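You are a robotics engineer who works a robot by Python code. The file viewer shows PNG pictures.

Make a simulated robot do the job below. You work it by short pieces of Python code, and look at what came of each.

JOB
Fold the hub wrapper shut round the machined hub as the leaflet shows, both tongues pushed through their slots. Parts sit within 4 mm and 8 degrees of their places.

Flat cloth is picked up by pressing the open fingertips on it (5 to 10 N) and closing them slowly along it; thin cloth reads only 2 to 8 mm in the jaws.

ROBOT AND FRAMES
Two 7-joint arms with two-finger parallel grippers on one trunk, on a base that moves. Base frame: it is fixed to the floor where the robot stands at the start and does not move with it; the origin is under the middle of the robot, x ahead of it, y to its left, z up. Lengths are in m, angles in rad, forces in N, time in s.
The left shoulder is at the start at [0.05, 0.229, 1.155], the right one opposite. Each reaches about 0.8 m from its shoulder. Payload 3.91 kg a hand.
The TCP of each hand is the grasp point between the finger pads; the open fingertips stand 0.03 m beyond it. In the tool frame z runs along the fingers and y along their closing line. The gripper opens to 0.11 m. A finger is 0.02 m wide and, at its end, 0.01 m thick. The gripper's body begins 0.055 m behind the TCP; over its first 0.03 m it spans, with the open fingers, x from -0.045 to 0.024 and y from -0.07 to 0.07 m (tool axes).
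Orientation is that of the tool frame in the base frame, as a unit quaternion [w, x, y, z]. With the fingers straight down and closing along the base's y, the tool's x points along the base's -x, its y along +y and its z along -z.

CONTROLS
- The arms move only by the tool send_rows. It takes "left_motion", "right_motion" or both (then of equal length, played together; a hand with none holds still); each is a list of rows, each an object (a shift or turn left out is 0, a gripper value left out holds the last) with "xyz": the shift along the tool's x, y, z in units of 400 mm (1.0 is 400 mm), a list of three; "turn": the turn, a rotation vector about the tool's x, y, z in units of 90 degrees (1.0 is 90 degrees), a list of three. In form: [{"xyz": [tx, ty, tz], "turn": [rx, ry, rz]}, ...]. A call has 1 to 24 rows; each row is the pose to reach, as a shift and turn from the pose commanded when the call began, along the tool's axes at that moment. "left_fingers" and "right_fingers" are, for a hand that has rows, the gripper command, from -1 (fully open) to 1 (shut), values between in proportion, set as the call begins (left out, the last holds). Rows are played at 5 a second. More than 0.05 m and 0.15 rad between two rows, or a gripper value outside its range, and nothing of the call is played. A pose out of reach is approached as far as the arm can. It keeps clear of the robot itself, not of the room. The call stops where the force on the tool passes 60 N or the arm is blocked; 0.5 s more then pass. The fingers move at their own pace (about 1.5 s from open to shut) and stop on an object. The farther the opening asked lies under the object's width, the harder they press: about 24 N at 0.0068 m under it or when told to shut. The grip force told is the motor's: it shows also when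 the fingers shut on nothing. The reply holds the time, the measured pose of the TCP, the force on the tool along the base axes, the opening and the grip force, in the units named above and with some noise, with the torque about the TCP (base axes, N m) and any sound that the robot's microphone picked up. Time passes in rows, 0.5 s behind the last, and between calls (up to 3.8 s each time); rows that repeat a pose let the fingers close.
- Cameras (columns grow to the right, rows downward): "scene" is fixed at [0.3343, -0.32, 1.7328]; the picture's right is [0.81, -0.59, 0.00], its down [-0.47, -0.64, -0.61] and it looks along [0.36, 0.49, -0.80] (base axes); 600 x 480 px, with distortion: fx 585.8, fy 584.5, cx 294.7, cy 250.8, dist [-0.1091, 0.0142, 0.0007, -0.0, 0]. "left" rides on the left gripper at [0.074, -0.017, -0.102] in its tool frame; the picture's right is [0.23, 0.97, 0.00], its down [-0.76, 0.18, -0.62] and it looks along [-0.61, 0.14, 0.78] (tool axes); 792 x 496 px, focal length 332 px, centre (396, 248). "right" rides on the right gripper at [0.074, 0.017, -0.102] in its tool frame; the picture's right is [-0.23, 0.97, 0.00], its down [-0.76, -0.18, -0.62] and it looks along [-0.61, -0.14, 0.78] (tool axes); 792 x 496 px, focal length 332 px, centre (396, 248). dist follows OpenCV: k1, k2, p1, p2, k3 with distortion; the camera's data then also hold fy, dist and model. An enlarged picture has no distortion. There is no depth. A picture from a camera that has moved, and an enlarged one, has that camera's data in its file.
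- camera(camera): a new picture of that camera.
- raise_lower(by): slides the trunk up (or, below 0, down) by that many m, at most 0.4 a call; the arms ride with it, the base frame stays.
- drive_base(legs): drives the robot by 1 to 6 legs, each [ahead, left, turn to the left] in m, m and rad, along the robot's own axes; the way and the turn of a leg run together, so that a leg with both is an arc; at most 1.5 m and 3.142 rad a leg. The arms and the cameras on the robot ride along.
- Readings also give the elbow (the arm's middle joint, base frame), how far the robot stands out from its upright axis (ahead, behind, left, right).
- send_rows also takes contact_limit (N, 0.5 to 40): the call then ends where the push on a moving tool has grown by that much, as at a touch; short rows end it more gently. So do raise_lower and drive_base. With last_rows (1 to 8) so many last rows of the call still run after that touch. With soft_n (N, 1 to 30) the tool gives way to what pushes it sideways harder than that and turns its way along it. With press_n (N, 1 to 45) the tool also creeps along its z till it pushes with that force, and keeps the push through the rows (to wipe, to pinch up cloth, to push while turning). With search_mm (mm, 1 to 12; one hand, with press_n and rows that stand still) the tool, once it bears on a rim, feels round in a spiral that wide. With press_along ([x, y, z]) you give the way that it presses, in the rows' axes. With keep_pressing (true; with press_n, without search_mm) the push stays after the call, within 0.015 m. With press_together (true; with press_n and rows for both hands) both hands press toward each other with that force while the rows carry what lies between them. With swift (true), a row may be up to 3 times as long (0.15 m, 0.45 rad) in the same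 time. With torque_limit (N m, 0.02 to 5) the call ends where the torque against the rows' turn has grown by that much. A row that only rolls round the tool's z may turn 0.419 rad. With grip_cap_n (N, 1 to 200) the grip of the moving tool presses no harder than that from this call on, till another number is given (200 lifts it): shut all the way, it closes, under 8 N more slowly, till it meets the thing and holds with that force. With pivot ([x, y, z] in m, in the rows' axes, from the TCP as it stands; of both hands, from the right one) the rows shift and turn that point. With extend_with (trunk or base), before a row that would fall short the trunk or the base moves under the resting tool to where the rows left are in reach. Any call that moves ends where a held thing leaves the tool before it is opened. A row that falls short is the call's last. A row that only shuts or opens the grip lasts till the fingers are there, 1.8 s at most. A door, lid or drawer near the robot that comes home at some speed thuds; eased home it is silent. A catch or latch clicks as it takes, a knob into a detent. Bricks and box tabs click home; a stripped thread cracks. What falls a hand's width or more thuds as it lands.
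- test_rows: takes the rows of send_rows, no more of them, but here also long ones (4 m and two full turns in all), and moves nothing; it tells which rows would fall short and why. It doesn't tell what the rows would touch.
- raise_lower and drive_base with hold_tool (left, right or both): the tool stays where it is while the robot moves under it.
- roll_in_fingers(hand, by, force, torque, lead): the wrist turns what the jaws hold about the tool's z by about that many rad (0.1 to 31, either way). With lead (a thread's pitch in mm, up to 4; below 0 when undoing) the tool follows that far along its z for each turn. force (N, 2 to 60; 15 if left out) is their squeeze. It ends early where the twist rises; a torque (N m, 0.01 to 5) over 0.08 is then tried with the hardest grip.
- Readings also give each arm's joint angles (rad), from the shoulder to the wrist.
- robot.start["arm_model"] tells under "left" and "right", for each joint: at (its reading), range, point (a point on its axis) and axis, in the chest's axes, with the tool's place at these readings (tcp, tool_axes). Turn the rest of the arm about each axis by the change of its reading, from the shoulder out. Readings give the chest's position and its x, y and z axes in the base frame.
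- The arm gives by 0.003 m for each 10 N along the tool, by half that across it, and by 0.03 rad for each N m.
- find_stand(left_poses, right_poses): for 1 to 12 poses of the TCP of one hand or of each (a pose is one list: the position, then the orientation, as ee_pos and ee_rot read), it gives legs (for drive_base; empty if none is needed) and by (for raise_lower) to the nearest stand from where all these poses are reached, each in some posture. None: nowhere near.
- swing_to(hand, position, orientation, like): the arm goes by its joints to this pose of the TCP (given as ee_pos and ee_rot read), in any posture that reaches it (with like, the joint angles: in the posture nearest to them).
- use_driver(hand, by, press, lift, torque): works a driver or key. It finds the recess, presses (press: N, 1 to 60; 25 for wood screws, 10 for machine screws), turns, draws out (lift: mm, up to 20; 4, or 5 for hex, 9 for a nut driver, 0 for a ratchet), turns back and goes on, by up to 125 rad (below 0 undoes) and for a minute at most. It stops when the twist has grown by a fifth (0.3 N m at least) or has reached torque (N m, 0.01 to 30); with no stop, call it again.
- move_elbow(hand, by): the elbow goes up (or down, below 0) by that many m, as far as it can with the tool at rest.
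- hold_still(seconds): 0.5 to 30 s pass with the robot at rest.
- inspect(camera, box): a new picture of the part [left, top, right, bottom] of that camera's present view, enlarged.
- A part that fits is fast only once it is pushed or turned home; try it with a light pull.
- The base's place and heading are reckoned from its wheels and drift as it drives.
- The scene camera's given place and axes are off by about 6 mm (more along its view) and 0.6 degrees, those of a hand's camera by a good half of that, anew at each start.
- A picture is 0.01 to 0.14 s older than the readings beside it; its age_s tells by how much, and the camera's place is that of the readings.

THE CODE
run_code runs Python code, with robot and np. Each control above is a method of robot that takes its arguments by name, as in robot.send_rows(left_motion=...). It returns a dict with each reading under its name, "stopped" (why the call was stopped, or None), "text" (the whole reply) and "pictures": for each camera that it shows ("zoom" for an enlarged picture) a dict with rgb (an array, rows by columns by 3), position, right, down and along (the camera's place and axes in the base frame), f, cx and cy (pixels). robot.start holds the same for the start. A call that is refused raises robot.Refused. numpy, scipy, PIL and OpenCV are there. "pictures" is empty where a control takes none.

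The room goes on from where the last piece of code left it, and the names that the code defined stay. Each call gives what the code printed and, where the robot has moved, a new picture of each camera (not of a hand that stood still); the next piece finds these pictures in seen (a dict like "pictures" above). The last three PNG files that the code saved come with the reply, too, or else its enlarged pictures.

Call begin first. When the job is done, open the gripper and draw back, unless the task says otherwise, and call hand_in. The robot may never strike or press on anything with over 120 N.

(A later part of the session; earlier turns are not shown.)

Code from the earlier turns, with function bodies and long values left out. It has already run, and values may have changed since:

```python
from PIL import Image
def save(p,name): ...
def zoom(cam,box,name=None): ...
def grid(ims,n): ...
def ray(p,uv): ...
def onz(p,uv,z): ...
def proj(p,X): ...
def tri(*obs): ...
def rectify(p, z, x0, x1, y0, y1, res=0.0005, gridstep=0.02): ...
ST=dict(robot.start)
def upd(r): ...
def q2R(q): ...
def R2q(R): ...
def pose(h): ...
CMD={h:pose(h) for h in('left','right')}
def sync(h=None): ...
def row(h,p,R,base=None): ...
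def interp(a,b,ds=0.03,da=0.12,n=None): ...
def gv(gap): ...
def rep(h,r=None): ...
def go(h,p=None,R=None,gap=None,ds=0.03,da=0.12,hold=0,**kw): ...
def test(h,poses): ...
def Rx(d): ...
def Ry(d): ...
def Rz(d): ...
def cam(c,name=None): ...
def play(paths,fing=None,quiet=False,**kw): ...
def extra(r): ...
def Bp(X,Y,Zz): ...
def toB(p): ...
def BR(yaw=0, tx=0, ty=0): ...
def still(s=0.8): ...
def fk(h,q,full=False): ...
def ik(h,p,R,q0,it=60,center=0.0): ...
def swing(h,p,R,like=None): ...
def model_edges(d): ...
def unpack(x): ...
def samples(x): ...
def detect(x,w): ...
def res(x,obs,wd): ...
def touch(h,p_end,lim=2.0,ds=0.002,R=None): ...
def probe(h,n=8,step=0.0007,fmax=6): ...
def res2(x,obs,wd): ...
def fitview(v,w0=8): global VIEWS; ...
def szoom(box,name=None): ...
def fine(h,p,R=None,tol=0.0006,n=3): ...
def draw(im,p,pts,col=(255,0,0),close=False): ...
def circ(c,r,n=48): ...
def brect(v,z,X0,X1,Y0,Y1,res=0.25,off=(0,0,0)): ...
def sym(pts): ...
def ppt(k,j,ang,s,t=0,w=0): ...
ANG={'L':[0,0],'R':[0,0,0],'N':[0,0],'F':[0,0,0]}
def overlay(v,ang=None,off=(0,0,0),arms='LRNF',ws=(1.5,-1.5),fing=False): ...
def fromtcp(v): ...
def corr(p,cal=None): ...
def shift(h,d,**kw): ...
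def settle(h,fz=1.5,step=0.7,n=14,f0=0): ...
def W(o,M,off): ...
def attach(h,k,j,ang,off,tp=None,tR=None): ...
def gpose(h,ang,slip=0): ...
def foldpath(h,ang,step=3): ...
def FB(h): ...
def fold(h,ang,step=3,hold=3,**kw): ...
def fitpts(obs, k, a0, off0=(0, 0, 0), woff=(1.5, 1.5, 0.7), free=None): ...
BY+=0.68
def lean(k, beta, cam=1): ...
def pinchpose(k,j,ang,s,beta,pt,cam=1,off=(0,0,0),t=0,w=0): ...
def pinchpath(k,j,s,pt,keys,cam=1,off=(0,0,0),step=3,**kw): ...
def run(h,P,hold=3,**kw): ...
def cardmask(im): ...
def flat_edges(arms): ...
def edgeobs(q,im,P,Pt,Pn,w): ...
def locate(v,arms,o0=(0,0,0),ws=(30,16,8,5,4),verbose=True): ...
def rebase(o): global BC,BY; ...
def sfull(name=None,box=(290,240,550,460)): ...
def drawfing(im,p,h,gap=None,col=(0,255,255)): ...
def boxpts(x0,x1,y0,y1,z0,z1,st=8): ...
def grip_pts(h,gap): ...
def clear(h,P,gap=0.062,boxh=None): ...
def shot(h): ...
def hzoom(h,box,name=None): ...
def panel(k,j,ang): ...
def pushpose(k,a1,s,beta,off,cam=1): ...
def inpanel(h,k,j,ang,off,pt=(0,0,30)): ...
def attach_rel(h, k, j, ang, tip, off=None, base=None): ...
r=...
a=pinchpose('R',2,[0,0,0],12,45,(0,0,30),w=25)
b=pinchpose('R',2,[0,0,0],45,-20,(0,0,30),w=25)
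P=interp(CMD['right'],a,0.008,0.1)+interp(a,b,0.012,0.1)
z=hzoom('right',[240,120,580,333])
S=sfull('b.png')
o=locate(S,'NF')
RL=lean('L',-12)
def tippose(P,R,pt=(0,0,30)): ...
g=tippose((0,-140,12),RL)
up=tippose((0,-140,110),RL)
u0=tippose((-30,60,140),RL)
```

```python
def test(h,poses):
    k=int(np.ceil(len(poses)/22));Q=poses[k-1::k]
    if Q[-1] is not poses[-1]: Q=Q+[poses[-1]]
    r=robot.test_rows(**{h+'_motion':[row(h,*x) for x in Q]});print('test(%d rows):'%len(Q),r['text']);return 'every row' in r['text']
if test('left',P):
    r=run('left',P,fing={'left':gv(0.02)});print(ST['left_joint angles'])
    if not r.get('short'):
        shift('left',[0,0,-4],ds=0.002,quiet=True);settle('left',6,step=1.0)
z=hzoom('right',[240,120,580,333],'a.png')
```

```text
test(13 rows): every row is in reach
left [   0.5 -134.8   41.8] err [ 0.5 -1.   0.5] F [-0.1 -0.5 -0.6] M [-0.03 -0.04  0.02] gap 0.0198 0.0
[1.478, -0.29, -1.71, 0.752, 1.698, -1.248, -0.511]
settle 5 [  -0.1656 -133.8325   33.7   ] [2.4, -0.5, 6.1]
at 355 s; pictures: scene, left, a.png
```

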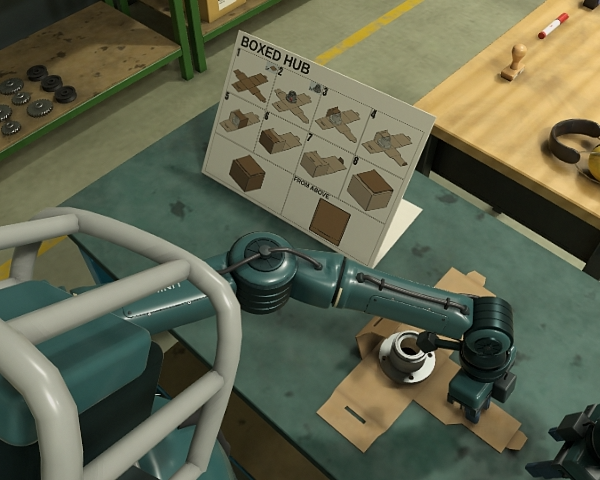

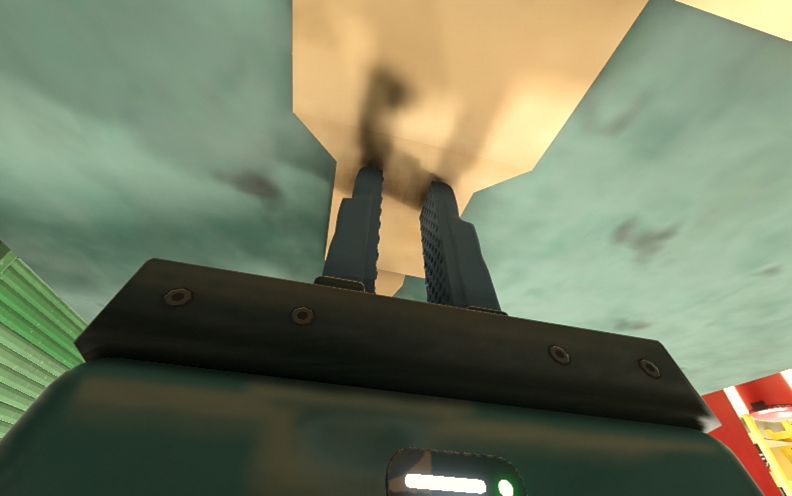

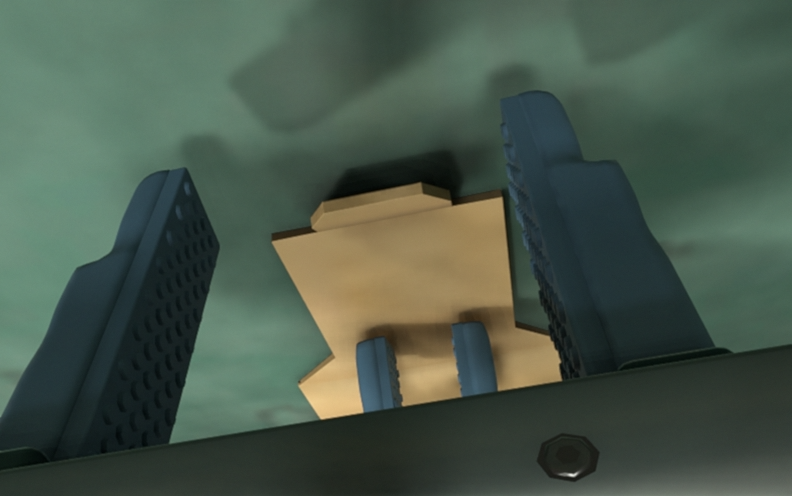

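```python
def tonguepush(k,th,beta,off):
    if th<90+beta: return pinchpose(k,2,[0,0,th],20.6,beta,(-10,0,26),1,off,w=-1.5)
    return pinchpose(k,2,[0,0,th],16.6,beta,(-10,0,30),1,off,w=-1.5)
bt=lambda th: float(np.interp(th,[28,60,75],[-14,-25,-30]))
OFFR=(0,-0.5,0)
g=tonguepush('R',28,-14,OFFR);g=(g[0]+Rz(BY)@np.array([0,-0.008,0.0]),g[1])
run('right',interp(CMD['right'],(g[0]+[0,0,0.012],g[1]),0.01,0.08),fing={'right':gv(0.003)},grip_cap_n=200,hold=4)
run('right',interp(CMD['right'],g,0.004));clear('right',[g],0.003)
z=hzoom('right',[300,130,500,255]);Image.fromarray(overlay(z,{'R':[0,0,26]},off=(0,-2,0),arms='R',fing=True)).save('a.png')
s=szoom([470,390,560,462],'b.png')
```

```text
right [  -1.5 -246.5   43.5] err [-1.5 -0.8 -1.2] F [ 0.1 -0.1  0.4] M [0.01 0.03 0.02] gap 0.0027 0.0
right [  -0.4 -248.5   31.8] err [-0.4 -2.8 -0.9] F [-0.2  0.2  0. ] M [0.05 0.01 0.01] gap 0.0027 0.1
clear (table,hub) {'fing': (1, 184), 'body': (80, 189), 'cam': (94, 285), 'wrist': (149, 234)}
at 357 s; pictures: scene, right, a.png, b.png
```

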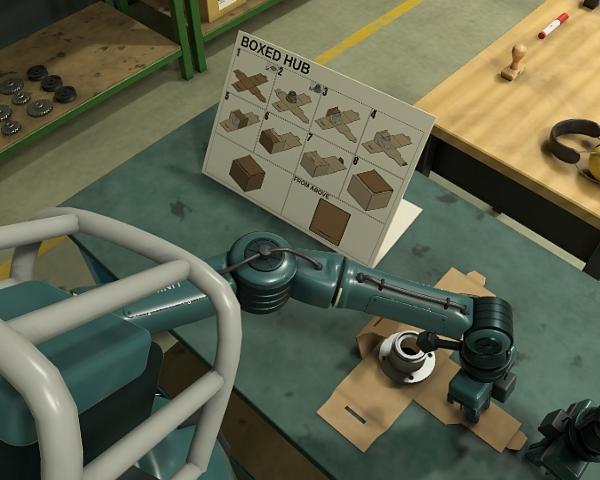

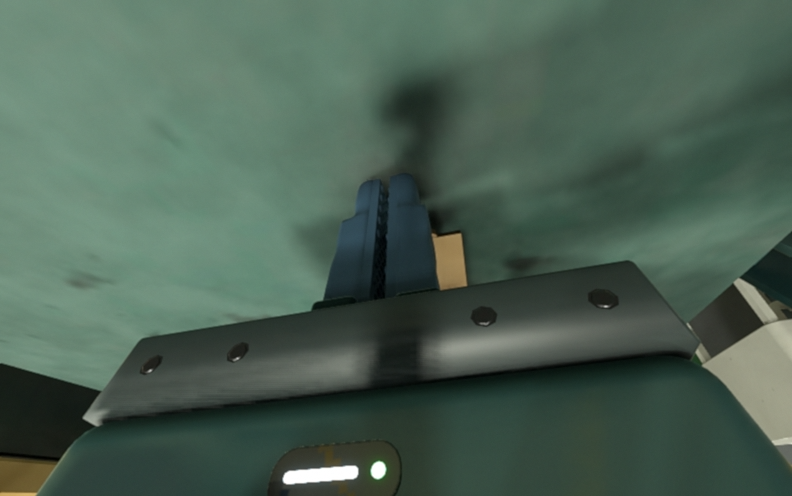

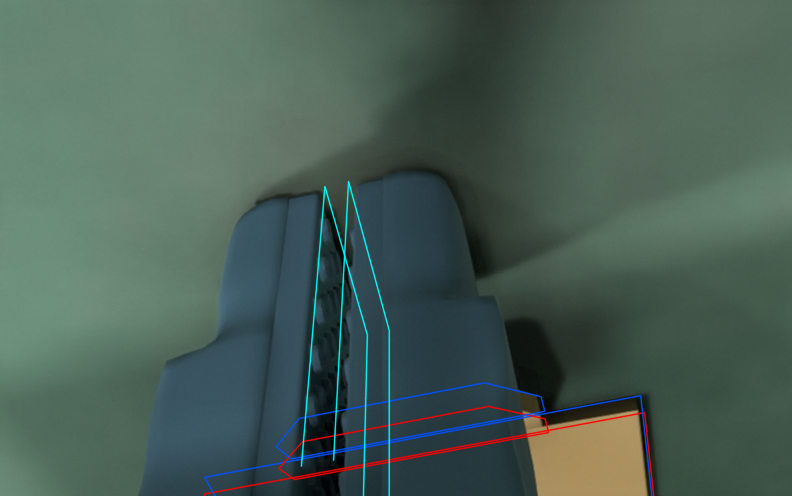

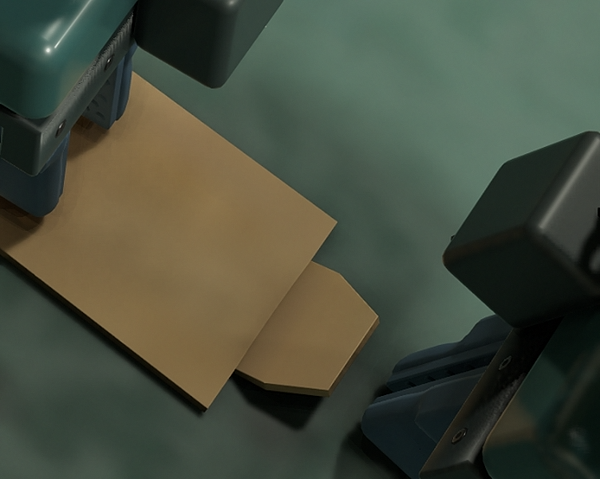

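```python
OFFR=(0,0.5,0);ims=[]
run('right',interp(CMD['right'],tonguepush('R',28,-14,OFFR),0.003),hold=1)
for a0,a1 in((28,55),(55,85),(85,115)):
    r=run('right',[tonguepush('R',t,bt(t),OFFR) for t in np.linspace(a0,a1,11)[1:]]);print(FB('left')[0].round(1))
    s=szoom([470,390,560,462]);ims.append(overlay(s,{'R':[0,0,a1]},arms='R',ws=(1.5,)))
    if r.get('short') or np.linalg.norm(ST['right_force'])>8: break
Image.fromarray(grid(ims,2)).save('a.png')
```

```text
right [  -1.8 -238.1   34.1] err [-1.8 -1.4  1.4] F [ 0.2  0.6 -0.7] M [ 0.03  0.03 -0.04] gap 0.0027 0.0
right [  -1.6 -237.2   37.3] err [-1.6 -2.9 -0.1] F [ 0.3 -1.1 -2.1] M [-0.01  0.   -0.02] gap 0.0027 0.7
[ 1.6 -1.   6. ]
right [  -1.5 -231.1   38.5] err [-1.5 -2.7 -0.4] F [-0.4 -1.1 -0.9] M [-0.03  0.02  0.03] gap 0.0027 0.1
[ 2.2 -1.5  6. ]
right [  -1.5 -223.1   38.9] err [-1.5 -3.3  0.7] F [-0.3 -1.2 -0.1] M [-0.05 -0.01  0.  ] gap 0.0026 0.1
[ 2.3 -1.   6.1]
at 366 s; pictures: scene, right, a.png
```

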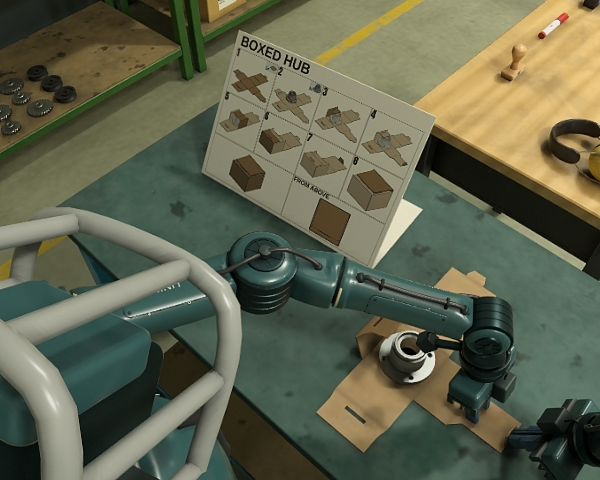

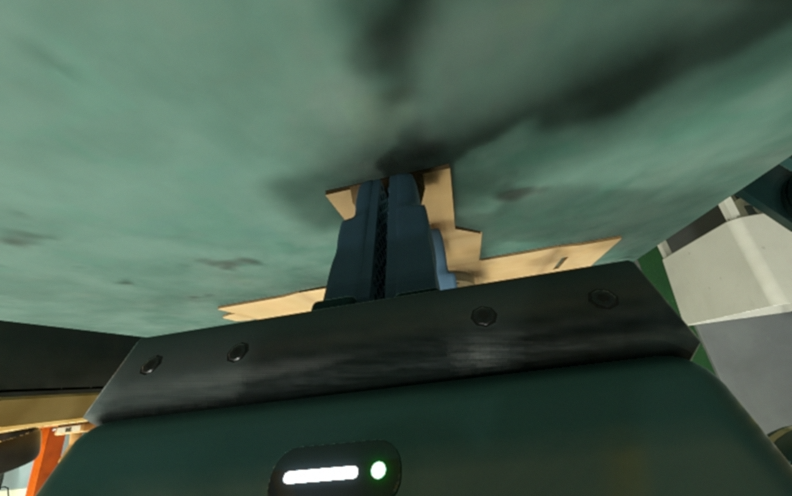

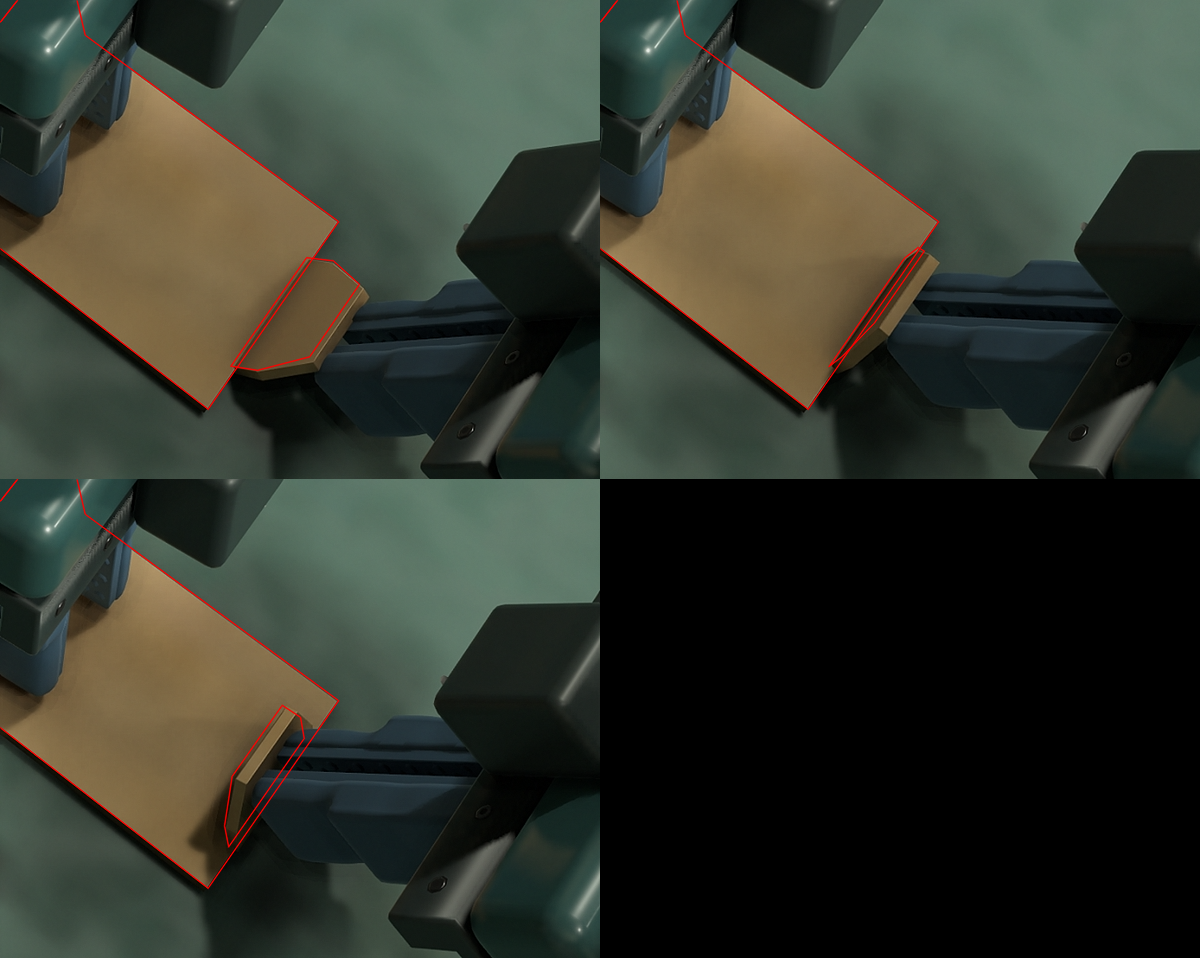

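```python
run('right',[tonguepush('R',t,bt(t),OFFR) for t in np.linspace(115,129,6)[1:]],hold=4);s1=szoom([470,390,560,462])
shift('right',[0,-30,4],ds=0.005,hold=2);s=szoom([470,390,560,462])
Image.fromarray(grid([overlay(s1,{'R':[0,0,127]},arms='R'),overlay(s,{'R':[0,0,90]},arms='R'),s['rgb']],2)).save('a.png')
```

```text
right [   0.5 -219.4   37.1] err [ 0.5 -3.3  0.8] F [1.2 0.2 1.7] M [0.01 0.01 0.  ] gap 0.0027 0.2
right t 370.1 p [ 0.7905 -0.3112  0.8997] err mm [-1.  -2.9 -0.6] deg [-0.1  0.4 -0.1] F [-0.2, 0.1, -0.2] M [-0.01, 0.04, -0.01] gap 0.0027 grip 0.1 stop None
at 370 s; pictures: scene, right, a.png
```

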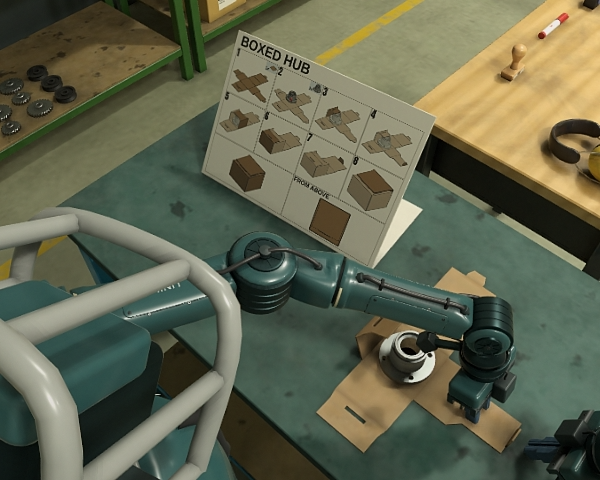

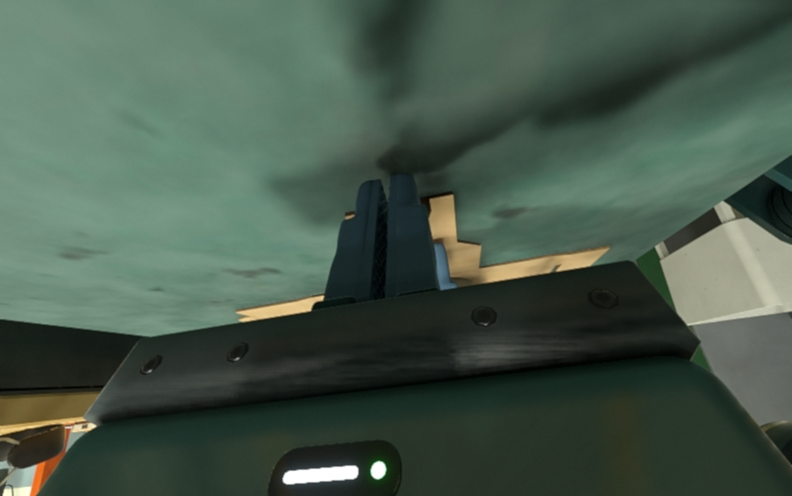

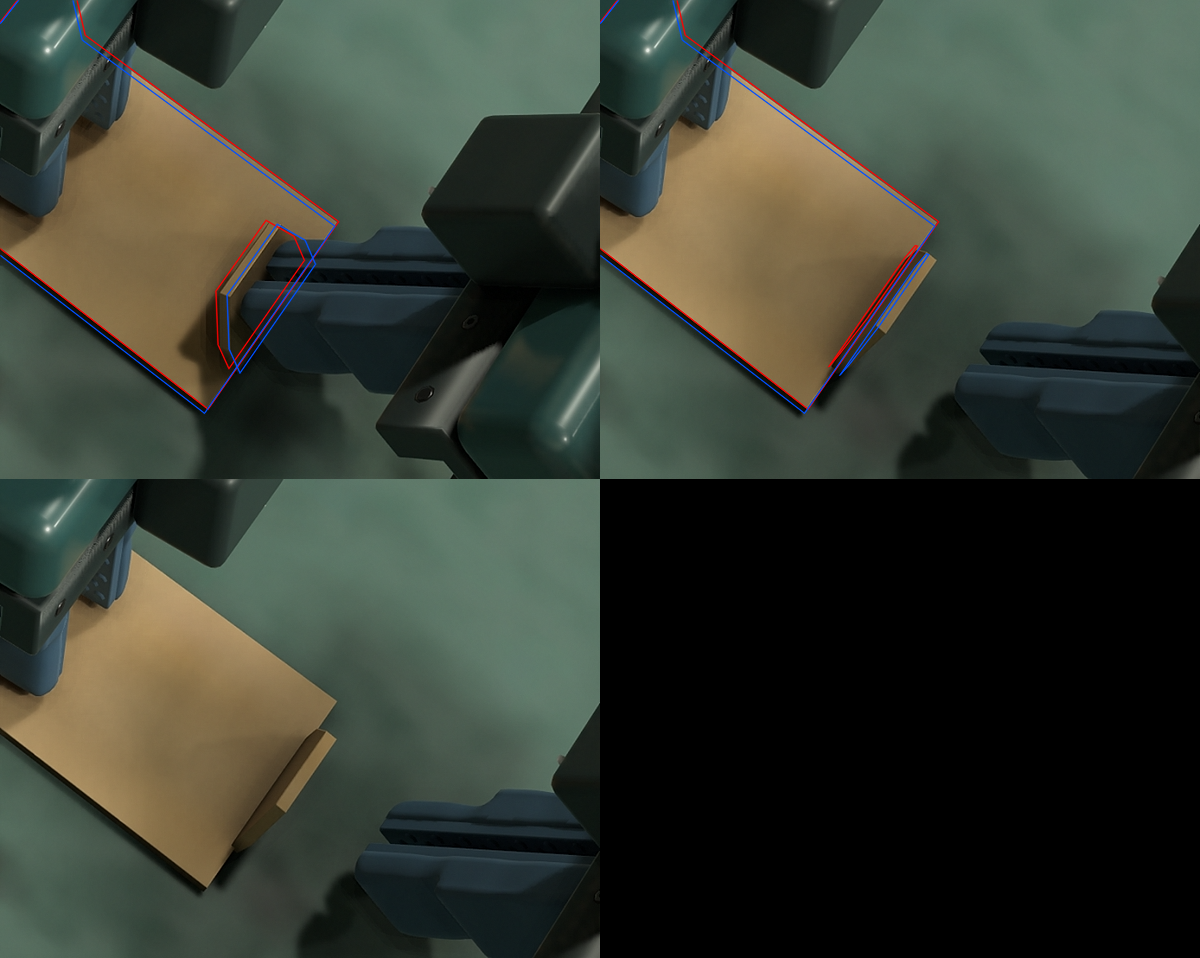

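```python
bt=lambda th: float(np.interp(th,[28,60,75,120,140],[-14,-25,-30,-30,-25]))
run('right',interp(CMD['right'],tonguepush('R',80,-30,OFFR),0.005)+[tonguepush('R',t,bt(t),OFFR) for t in np.linspace(80,140,16)[1:]],hold=4);s1=szoom([470,390,560,462])
shift('right',[0,-35,8],ds=0.005,hold=2);s=szoom([470,390,560,462])
Image.fromarray(grid([overlay(s1,{'R':[0,0,138]},arms='R'),overlay(s,{'R':[0,0,90]},arms='R'),s['rgb']],2)).save('a.png')
```

```text
right [  -0.1 -214.8   38.3] err [-0.1 -3.   2. ] F [-0.3 -1.7  1.1] M [-0.01 -0.02  0.04] gap 0.0026 0.0
right t 377.0 p [ 0.7901 -0.3103  0.905 ] err mm [-1.6 -1.4  0.7] deg [0.3 0.2 0.1] F [-0.5, -0.7, 0.1] M [0.02, 0.0, -0.01] gap 0.0027 grip 0.1 stop None
at 377 s; pictures: scene, right, a.png
```

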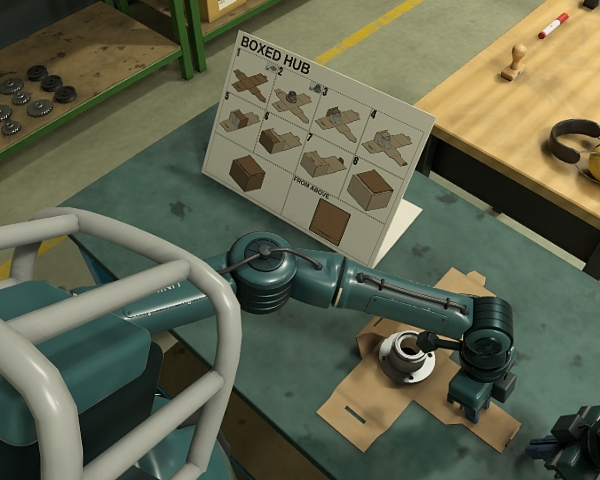

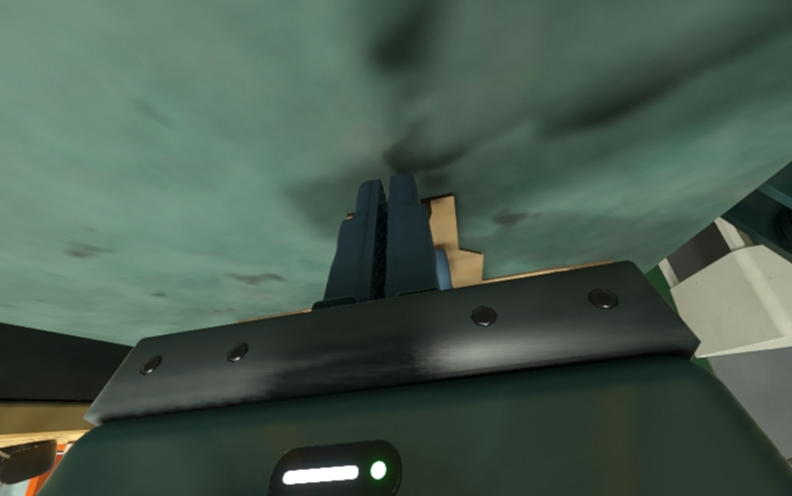

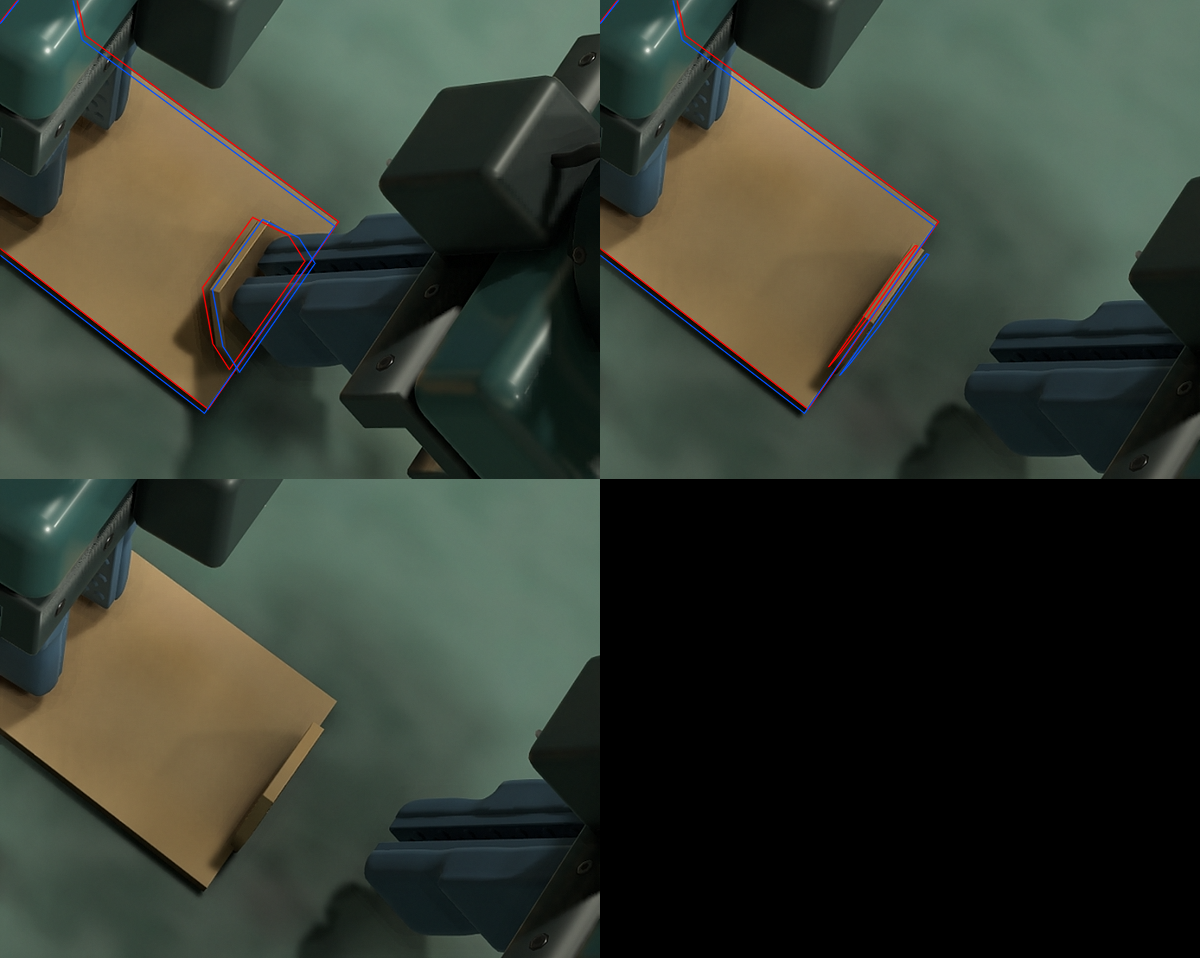

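```python
shift('left',[0,2,15],ds=0.004,quiet=True)
P=interp(CMD['left'],tippose((0,-130,120),RL),0.02);P+=interp(P[-1],tippose((-30,60,150),RL),0.025);P+=interp(P[-1],(Bp(-60,230,150),lean('L',-20)),0.025)
run('left',P)
ANG['R']=[0,1,93]
shift('right',[0,0,40],ds=0.012,quiet=True,gap=0.085)
go('right',Bp(0,-183,75),lean('R',0),ds=0.015,da=0.1,quiet=True)
go('right',Bp(0.5,-182,40),lean('R',0),ds=0.008,hold=3)
z=hzoom('right',[240,70,580,283]);Image.fromarray(overlay(z,off=(0,-2,0),arms='R',fing=True)).save('a.png')
```

```text
left [-60.6 230.  152.2] err [-0.6 -0.   2.2] F [ 0.4  1.  -0.6] M [-0.03  0.03 -0.06] gap 0.0203 0.0
right t 387.6 p [ 0.7782 -0.2476  0.899 ] err mm [-0.8 -2.3 -1. ] deg [ 0.1 -0.1 -0.2] F [-0.9, -0.4, -1.0] M [-0.02, 0.0, 0.02] gap 0.085 grip 0.0 stop None
at 388 s; pictures: scene, right, left, a.png
```

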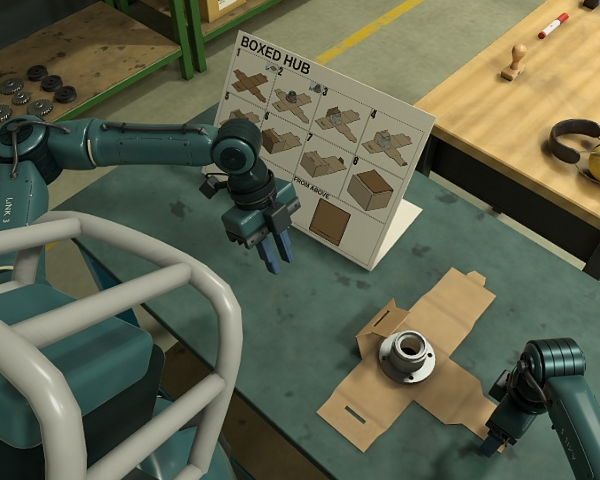

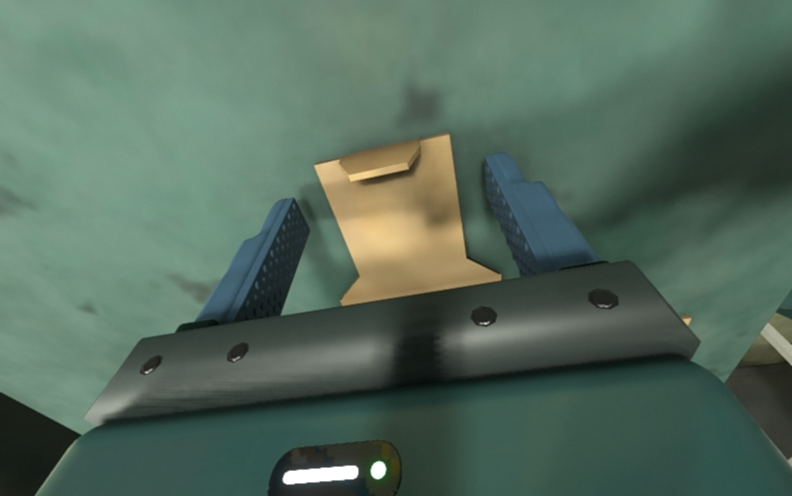

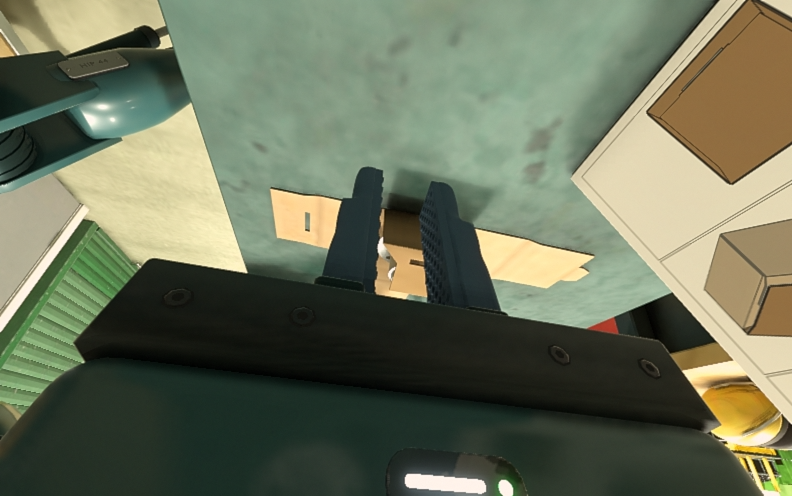

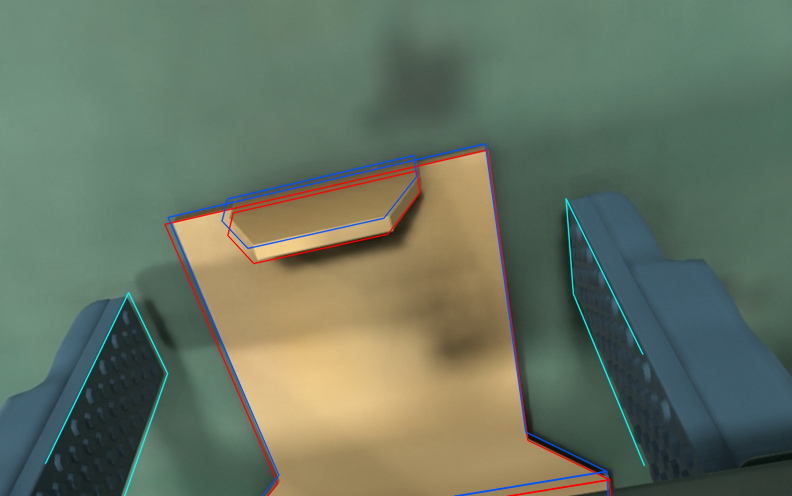

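```python
shift('right',[0,0,-7],ds=0.003,hold=2,quiet=True);settle('right',1.0)
go('right',gap=0.0,hold=8,grip_cap_n=18)
tip=inpanel('right','R',1,[0,1],(0,-2,0));print(tip)
if 0.058<ST['right_finger_gap']<0.064:
    attach_rel('right','R',1,[0,1],[tip[0],0,-2.7])
    P=foldpath('right',[3,54]);clear('right',P,0.062);ok=test('right',P)
    for a in([1,5],[3,25],[3,42],[3,54]):
        r=fold('right',a,2.5)
        if r.get('short'): break
z=hzoom('right',[240,70,580,283]);Image.fromarray(overlay(z,{'R':a+[93]},off=(0,-2,0),arms='R',fing=True)).save('a.png')
```

```text
settle 3 [  -1.6456 -185.4024   29.8   ] [0.9, -0.5, 1.1]
right t 394.3 p [ 0.7785 -0.2491  0.8896] err mm [-0.5 -3.8 -0.6] deg [ 0.1 -0.1 -0.1] F [-0.4, -0.6, 2.4] M [0.02, 0.02, 0.0] gap 0.0607 grip 16.3 stop None
[70.2 -0.7 -3.1]
TCP in panel [70.7236  0.     27.2954]
off [0.5 1.5 0.2]
clear (table,hub) {'fing': (3, 70), 'body': (72, 26), 'cam': (124, 126), 'wrist': (113, 58)}
test(19 rows): every row is in reach
right [1, 5] err [-2.  -2.4 -0.8] F [-0.3  2.8 -0.3] M [ 0.09 -0.04  0.06] gap 0.0607 16.0
right [3, 25] err [-0.8 -2.8  0.1] F [ 1.9 -1.9  1.5] M [ 0.08 -0.03 -0.09] gap 0.0607 16.8
right [3, 42] err [ 0.  -3.   0.9] F [-0.8 -1.8  0.3] M [-0.03  0.05 -0.02] gap 0.0607 15.7
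right [3, 54] err [-1.  -3.8  1.6] F [ 0.2 -0.6  1.4] M [ 0.06 -0.02 -0.02] gap 0.0607 16.2
at 402 s; pictures: scene, right, a.png
```

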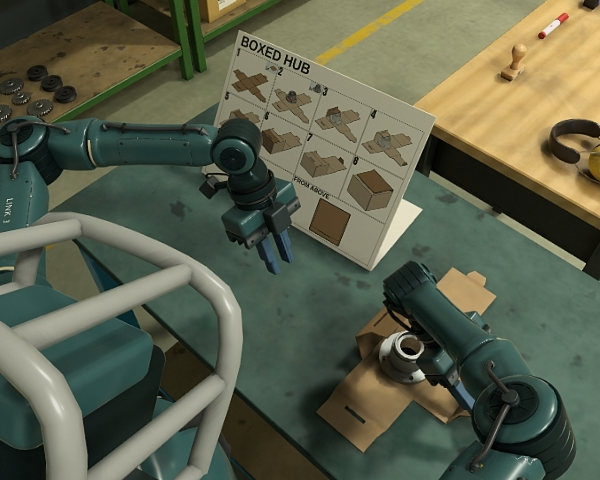

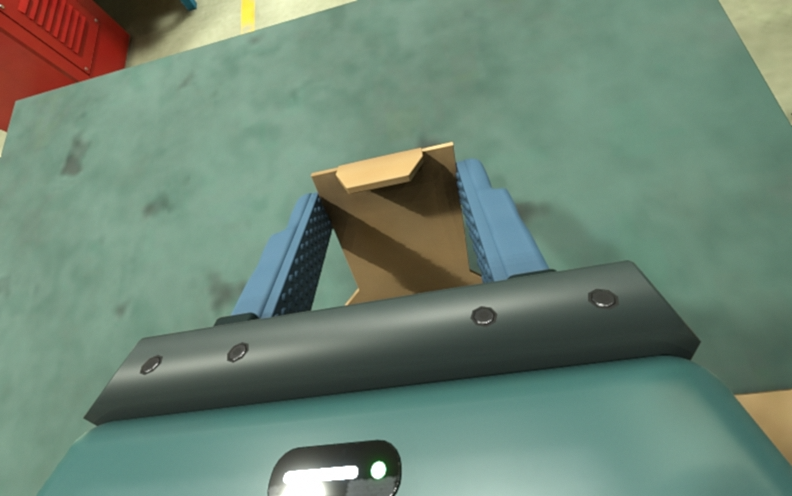

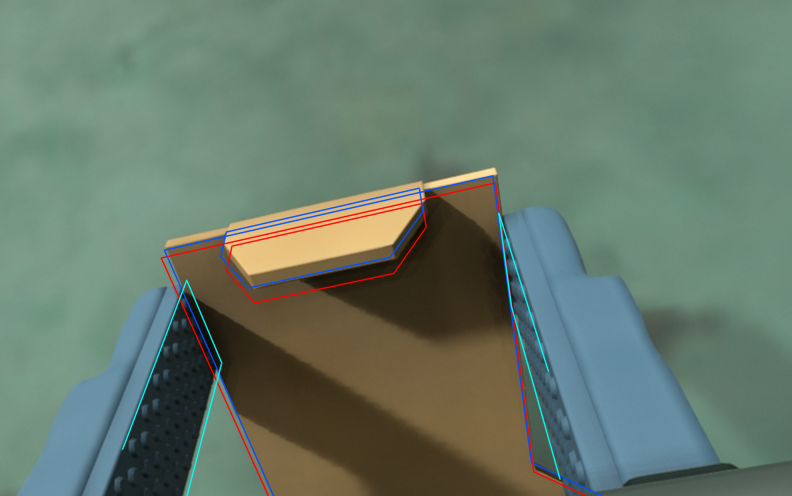

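```python
go('right',gap=0.085,hold=5)
aR=[2,28,93];CO=(0.5,1.0,0)
mid=pinchpose('R',1,aR,70,0,(0,0,60),off=CO);g=pinchpose('R',1,aR,66,-50,(0,0,21),off=CO)
P=interp(CMD['right'],mid,0.015,0.1)+interp(mid,g,0.012,0.1);clear('right',P,0.085)
if test('right',P): run('right',P)
z=hzoom('right',[240,70,580,283]);S=sfull();o=locate(S,'NF');rebase(o)
Image.fromarray(overlay(z,{'R':aR},off=(0,-2,0),arms='R',fing=True)).save('a.png');Image.fromarray(overlay(S,{'R':aR},ws=(1.5,))).save('b.png')
```

```text
right t 403.5 p [ 0.7676 -0.1955  0.9403] err mm [-0.3 -3.7  1.4] deg [ 0.  -0.2 -0.5] F [-0.3, -0.5, -0.4] M [-0.04, 0.01, 0.01] gap 0.0848 grip 0.0 stop None
clear (table,hub) {'fing': (23, 83), 'body': (67, 38), 'cam': (30, 138), 'wrist': (98, 73)}
test(19 rows): every row is in reach
right [  -0.8 -189.6   51.6] err [-1.3 -4.1  1.4] F [ 0.1 -0.2 -0.4] M [0.01 0.03 0.01] gap 0.0848 0.1
locate scene [-0.06  0.08 -0.22] res 0.09 n 149 of 154
box at [ 0.7416 -0.0671  0.86  ] 11.47
at 408 s; pictures: scene, right, a.png, b.png
```

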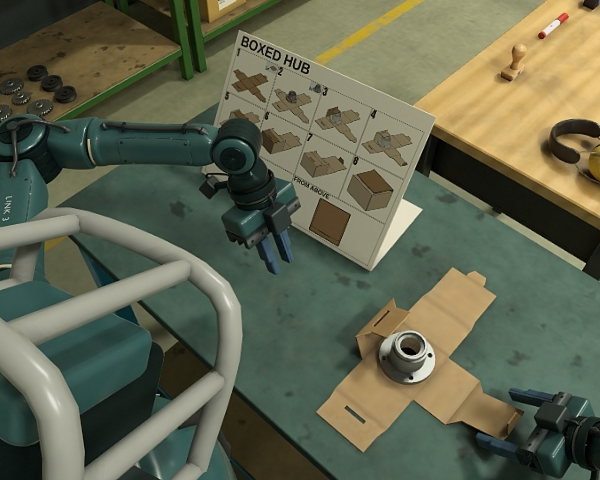

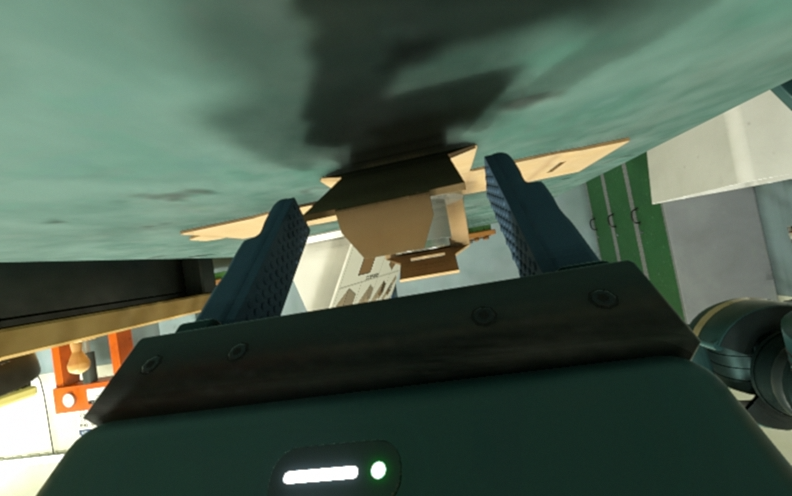

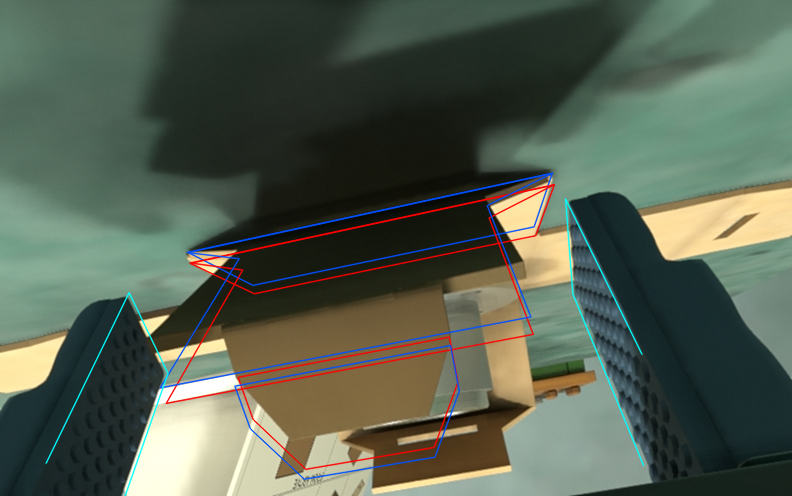

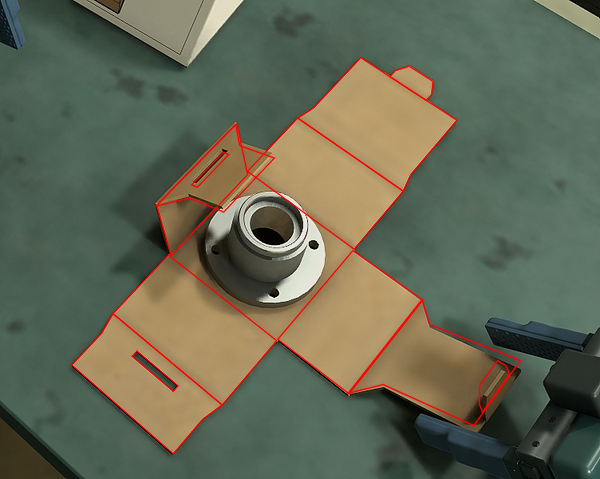

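```python
a,o_=fitpts([(z,(1,89,30.9,-1.5),(524,262)),(z,(1,89,30.9,1.5),(526,277)),(z,(1,89,-30.9,-1.5),(151,336)),(z,(0,62,49.2,1.5),(553,183)),(z,(0,62,-49.2,1.5),(188,262))],'R',[2,22,93],(0,-2,0),woff=(1,1,.3))
print(panel('R',1,a))
```

```text
ang [-155.7  168.4   93. ] off [  11.4   -3.1 -152.8] res px [  0.9   8.8  -0.6  -0.2 264.3 -33.2 -87.6   3.2  82.8  -2. ]
(array([  0.    ,   5.1864, -24.0594]), array([[ 0.    ,  1.    ,  0.    ],
       [-0.9754,  0.    ,  0.2203],
       [ 0.2203, -0.    ,  0.9754]]))
at 408 s; pictures: none, as the robot has not moved
```

```python
a,o_=fitpts([(z,(1,89,-30.9,-1.5),(524,262)),(z,(1,89,-30.9,1.5),(526,277)),(z,(1,89,30.9,-1.5),(151,336)),(z,(0,62,-49.2,1.5),(553,183)),(z,(0,62,49.2,1.5),(188,262))],'R',[2,22,93],(0,-2,0),woff=(1,1,.3))
Image.fromarray(overlay(z,{'R':a},off=o_,arms='R',fing=True)).save('a.png')
```

```text
ang [ 1.2 23.3 93. ] off [ 0.3 -0.3 -0.2] res px [-0.  -1.5  0.6  2.4 -2.7  0.2 -0.   0.3  3.3 -1.2]
at 408 s; pictures: a.png
```

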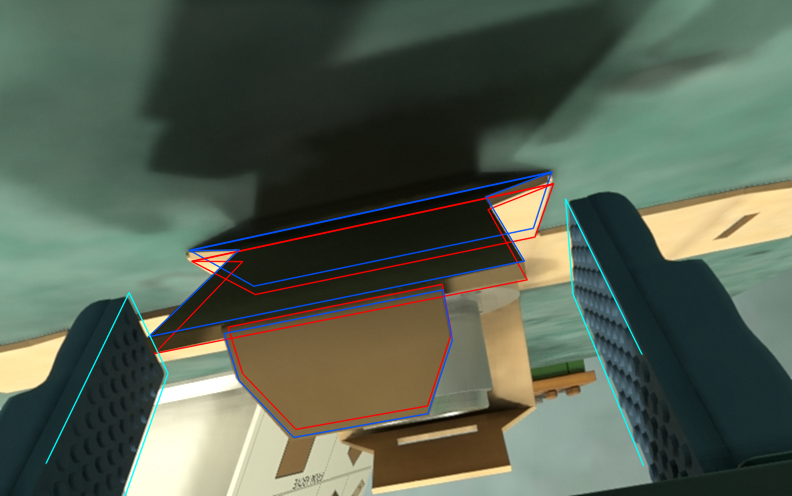

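```python
aR=[1.2,23.3,93];print(inpanel('right','R',1,aR,o_))
shift('right',[1.2,2,-5],ds=0.003,hold=2)
go('right',gap=0.0,hold=8,grip_cap_n=18)
z=hzoom('right',[240,70,580,283]);Image.fromarray(overlay(z,{'R':aR},off=o_,arms='R',fing=True)).save('a.png')
tip=inpanel('right','R',1,aR,o_);print(tip)
attach_rel('right','R',1,aR[:2],[tip[0],0,tip[2]])
P=foldpath('right',[3,108]);clear('right',P,0.062);ok=test('right',P)
if ok and 0.058<ST['right_finger_gap']<0.064:
    for a in([3,35],[3,60],[3,85],[3,108]):
        r=fold('right',a,2.5)
        if r.get('short'): break
z=hzoom('right',[240,70,580,283]);Image.fromarray(overlay(z,{'R':a+[93]},off=(0,-2,0),arms='R',fing=True)).save('b.png')
```

```text
[60.5  0.3  4.8]
right t 408.9 p [ 0.7792 -0.2488  0.9053] err mm [-1.3 -2.2  0.1] deg [-0.  0. -0.] F [-0.4, 0.6, 0.9] M [-0.01, -0.01, -0.02] gap 0.0848 grip 0.0 stop None
right t 411.7 p [ 0.7791 -0.2489  0.9053] err mm [-1.4 -2.3  0.1] deg [-0.1 -0.   0. ] F [0.5, 0.8, 0.5] M [0.02, 0.0, -0.03] gap 0.0612 grip 16.4 stop None
[54.2  0.8  0.7]
TCP in panel [83.1088  0.0875  8.7172]
off [ 2.4  1.7 -0. ]
clear (table,hub) {'fing': (21, 46), 'body': (69, 42), 'cam': (36, 129), 'wrist': (104, 103)}
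test(15 rows): every row is in reach
right [3, 35] err [-1.1 -3.4  0.4] F [-2.   0.  -0.4] M [ 0.05 -0.03  0.31] gap 0.0612 16.6
right [3, 60] err [-0.6 -2.7  0.7] F [-1.4 -2.8  0.2] M [-0.05 -0.06  0.07] gap 0.0612 16.1
right [3, 85] err [-0.6 -2.6  3.3] F [-0.7 -0.5  0.4] M [ 0.06 -0.04  0.  ] gap 0.0612 16.7
right [3, 108] err [-1.3 -2.   1.4] F [-0.4 -1.4  0.6] M [-0.02 -0.21 -0.05] gap 0.0612 16.3
at 422 s; pictures: scene, right, a.png, b.png
```

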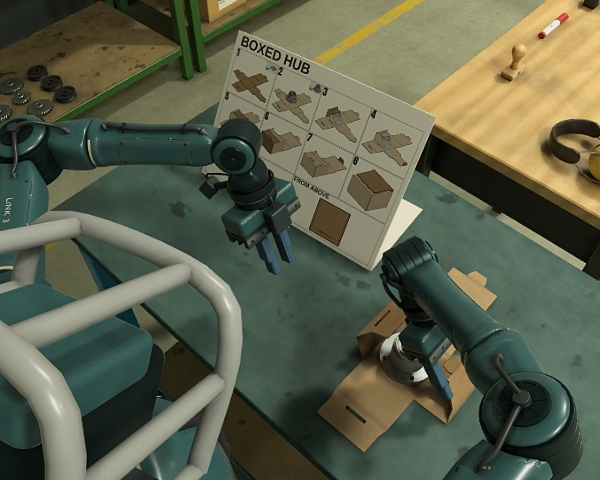

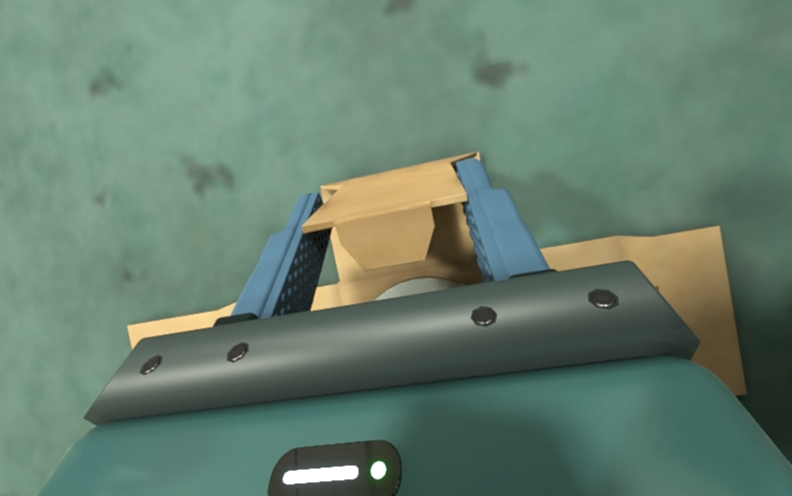

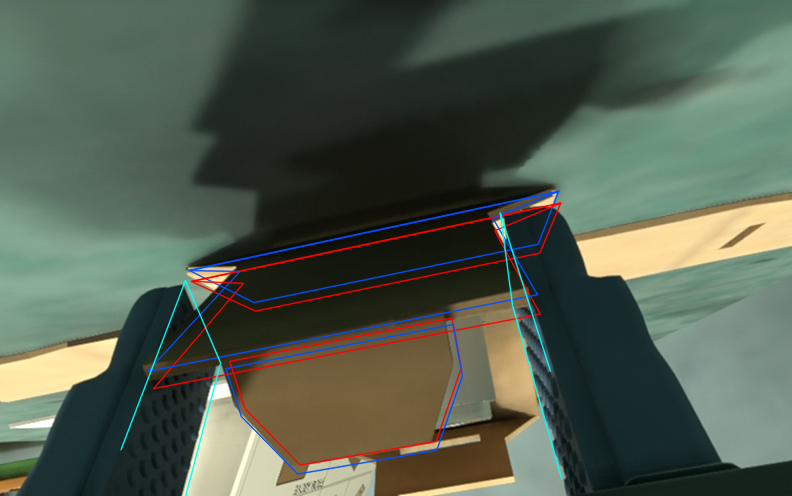

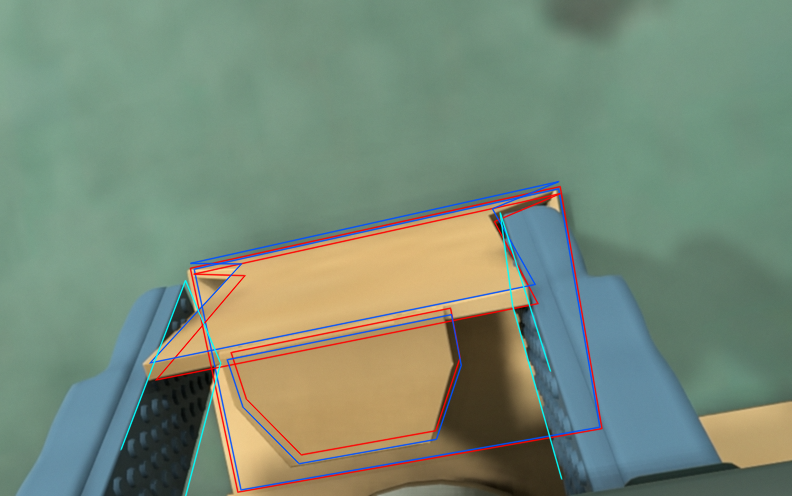

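```python
go('right',gap=0.085,hold=5)
aR=[2,68,93];CO=(1.5,1.5,0)
mid=pinchpose('R',1,aR,70,-5,(0,0,30),off=CO);g=pinchpose('R',1,aR,58,-55,(0,0,24),off=CO)
P=interp(CMD['right'],mid,0.012,0.1)+interp(mid,g,0.012,0.1);clear('right',P,0.085)
if test('right',P): run('right',P)
z=hzoom('right',[200,40,620,303]);S=sfull();o=locate(S,'NF');rebase(o)
Image.fromarray(overlay(z,{'R':aR},off=(0,-1,0),arms='R',fing=True)).save('a.png');Image.fromarray(overlay(S,{'R':aR},ws=(1.5,))).save('b.png')
```

```text
right t 423.5 p [ 0.7578 -0.1408  0.9405] err mm [-0.8 -2.   1.3] deg [-0.2  0.3 -0.4] F [-0.3, -0.5, -0.2] M [0.03, 0.01, -0.02] gap 0.0851 grip 0.0 stop None
clear (table,hub) {'fing': (47, 58), 'body': (84, 50), 'cam': (40, 137), 'wrist': (108, 115)}
test(17 rows): every row is in reach
right [   1.4 -153.6   72.4] err [-0.1 -2.3  0.5] F [-0.4 -0.3  0.1] M [-0.01 -0.03  0.01] gap 0.0851 0.1
locate scene [ 0.86 -0.88 -0.05] res 0.11 n 149 of 154
box at [ 0.7426 -0.0678  0.86  ] 11.42
at 428 s; pictures: scene, right, a.png, b.png
```

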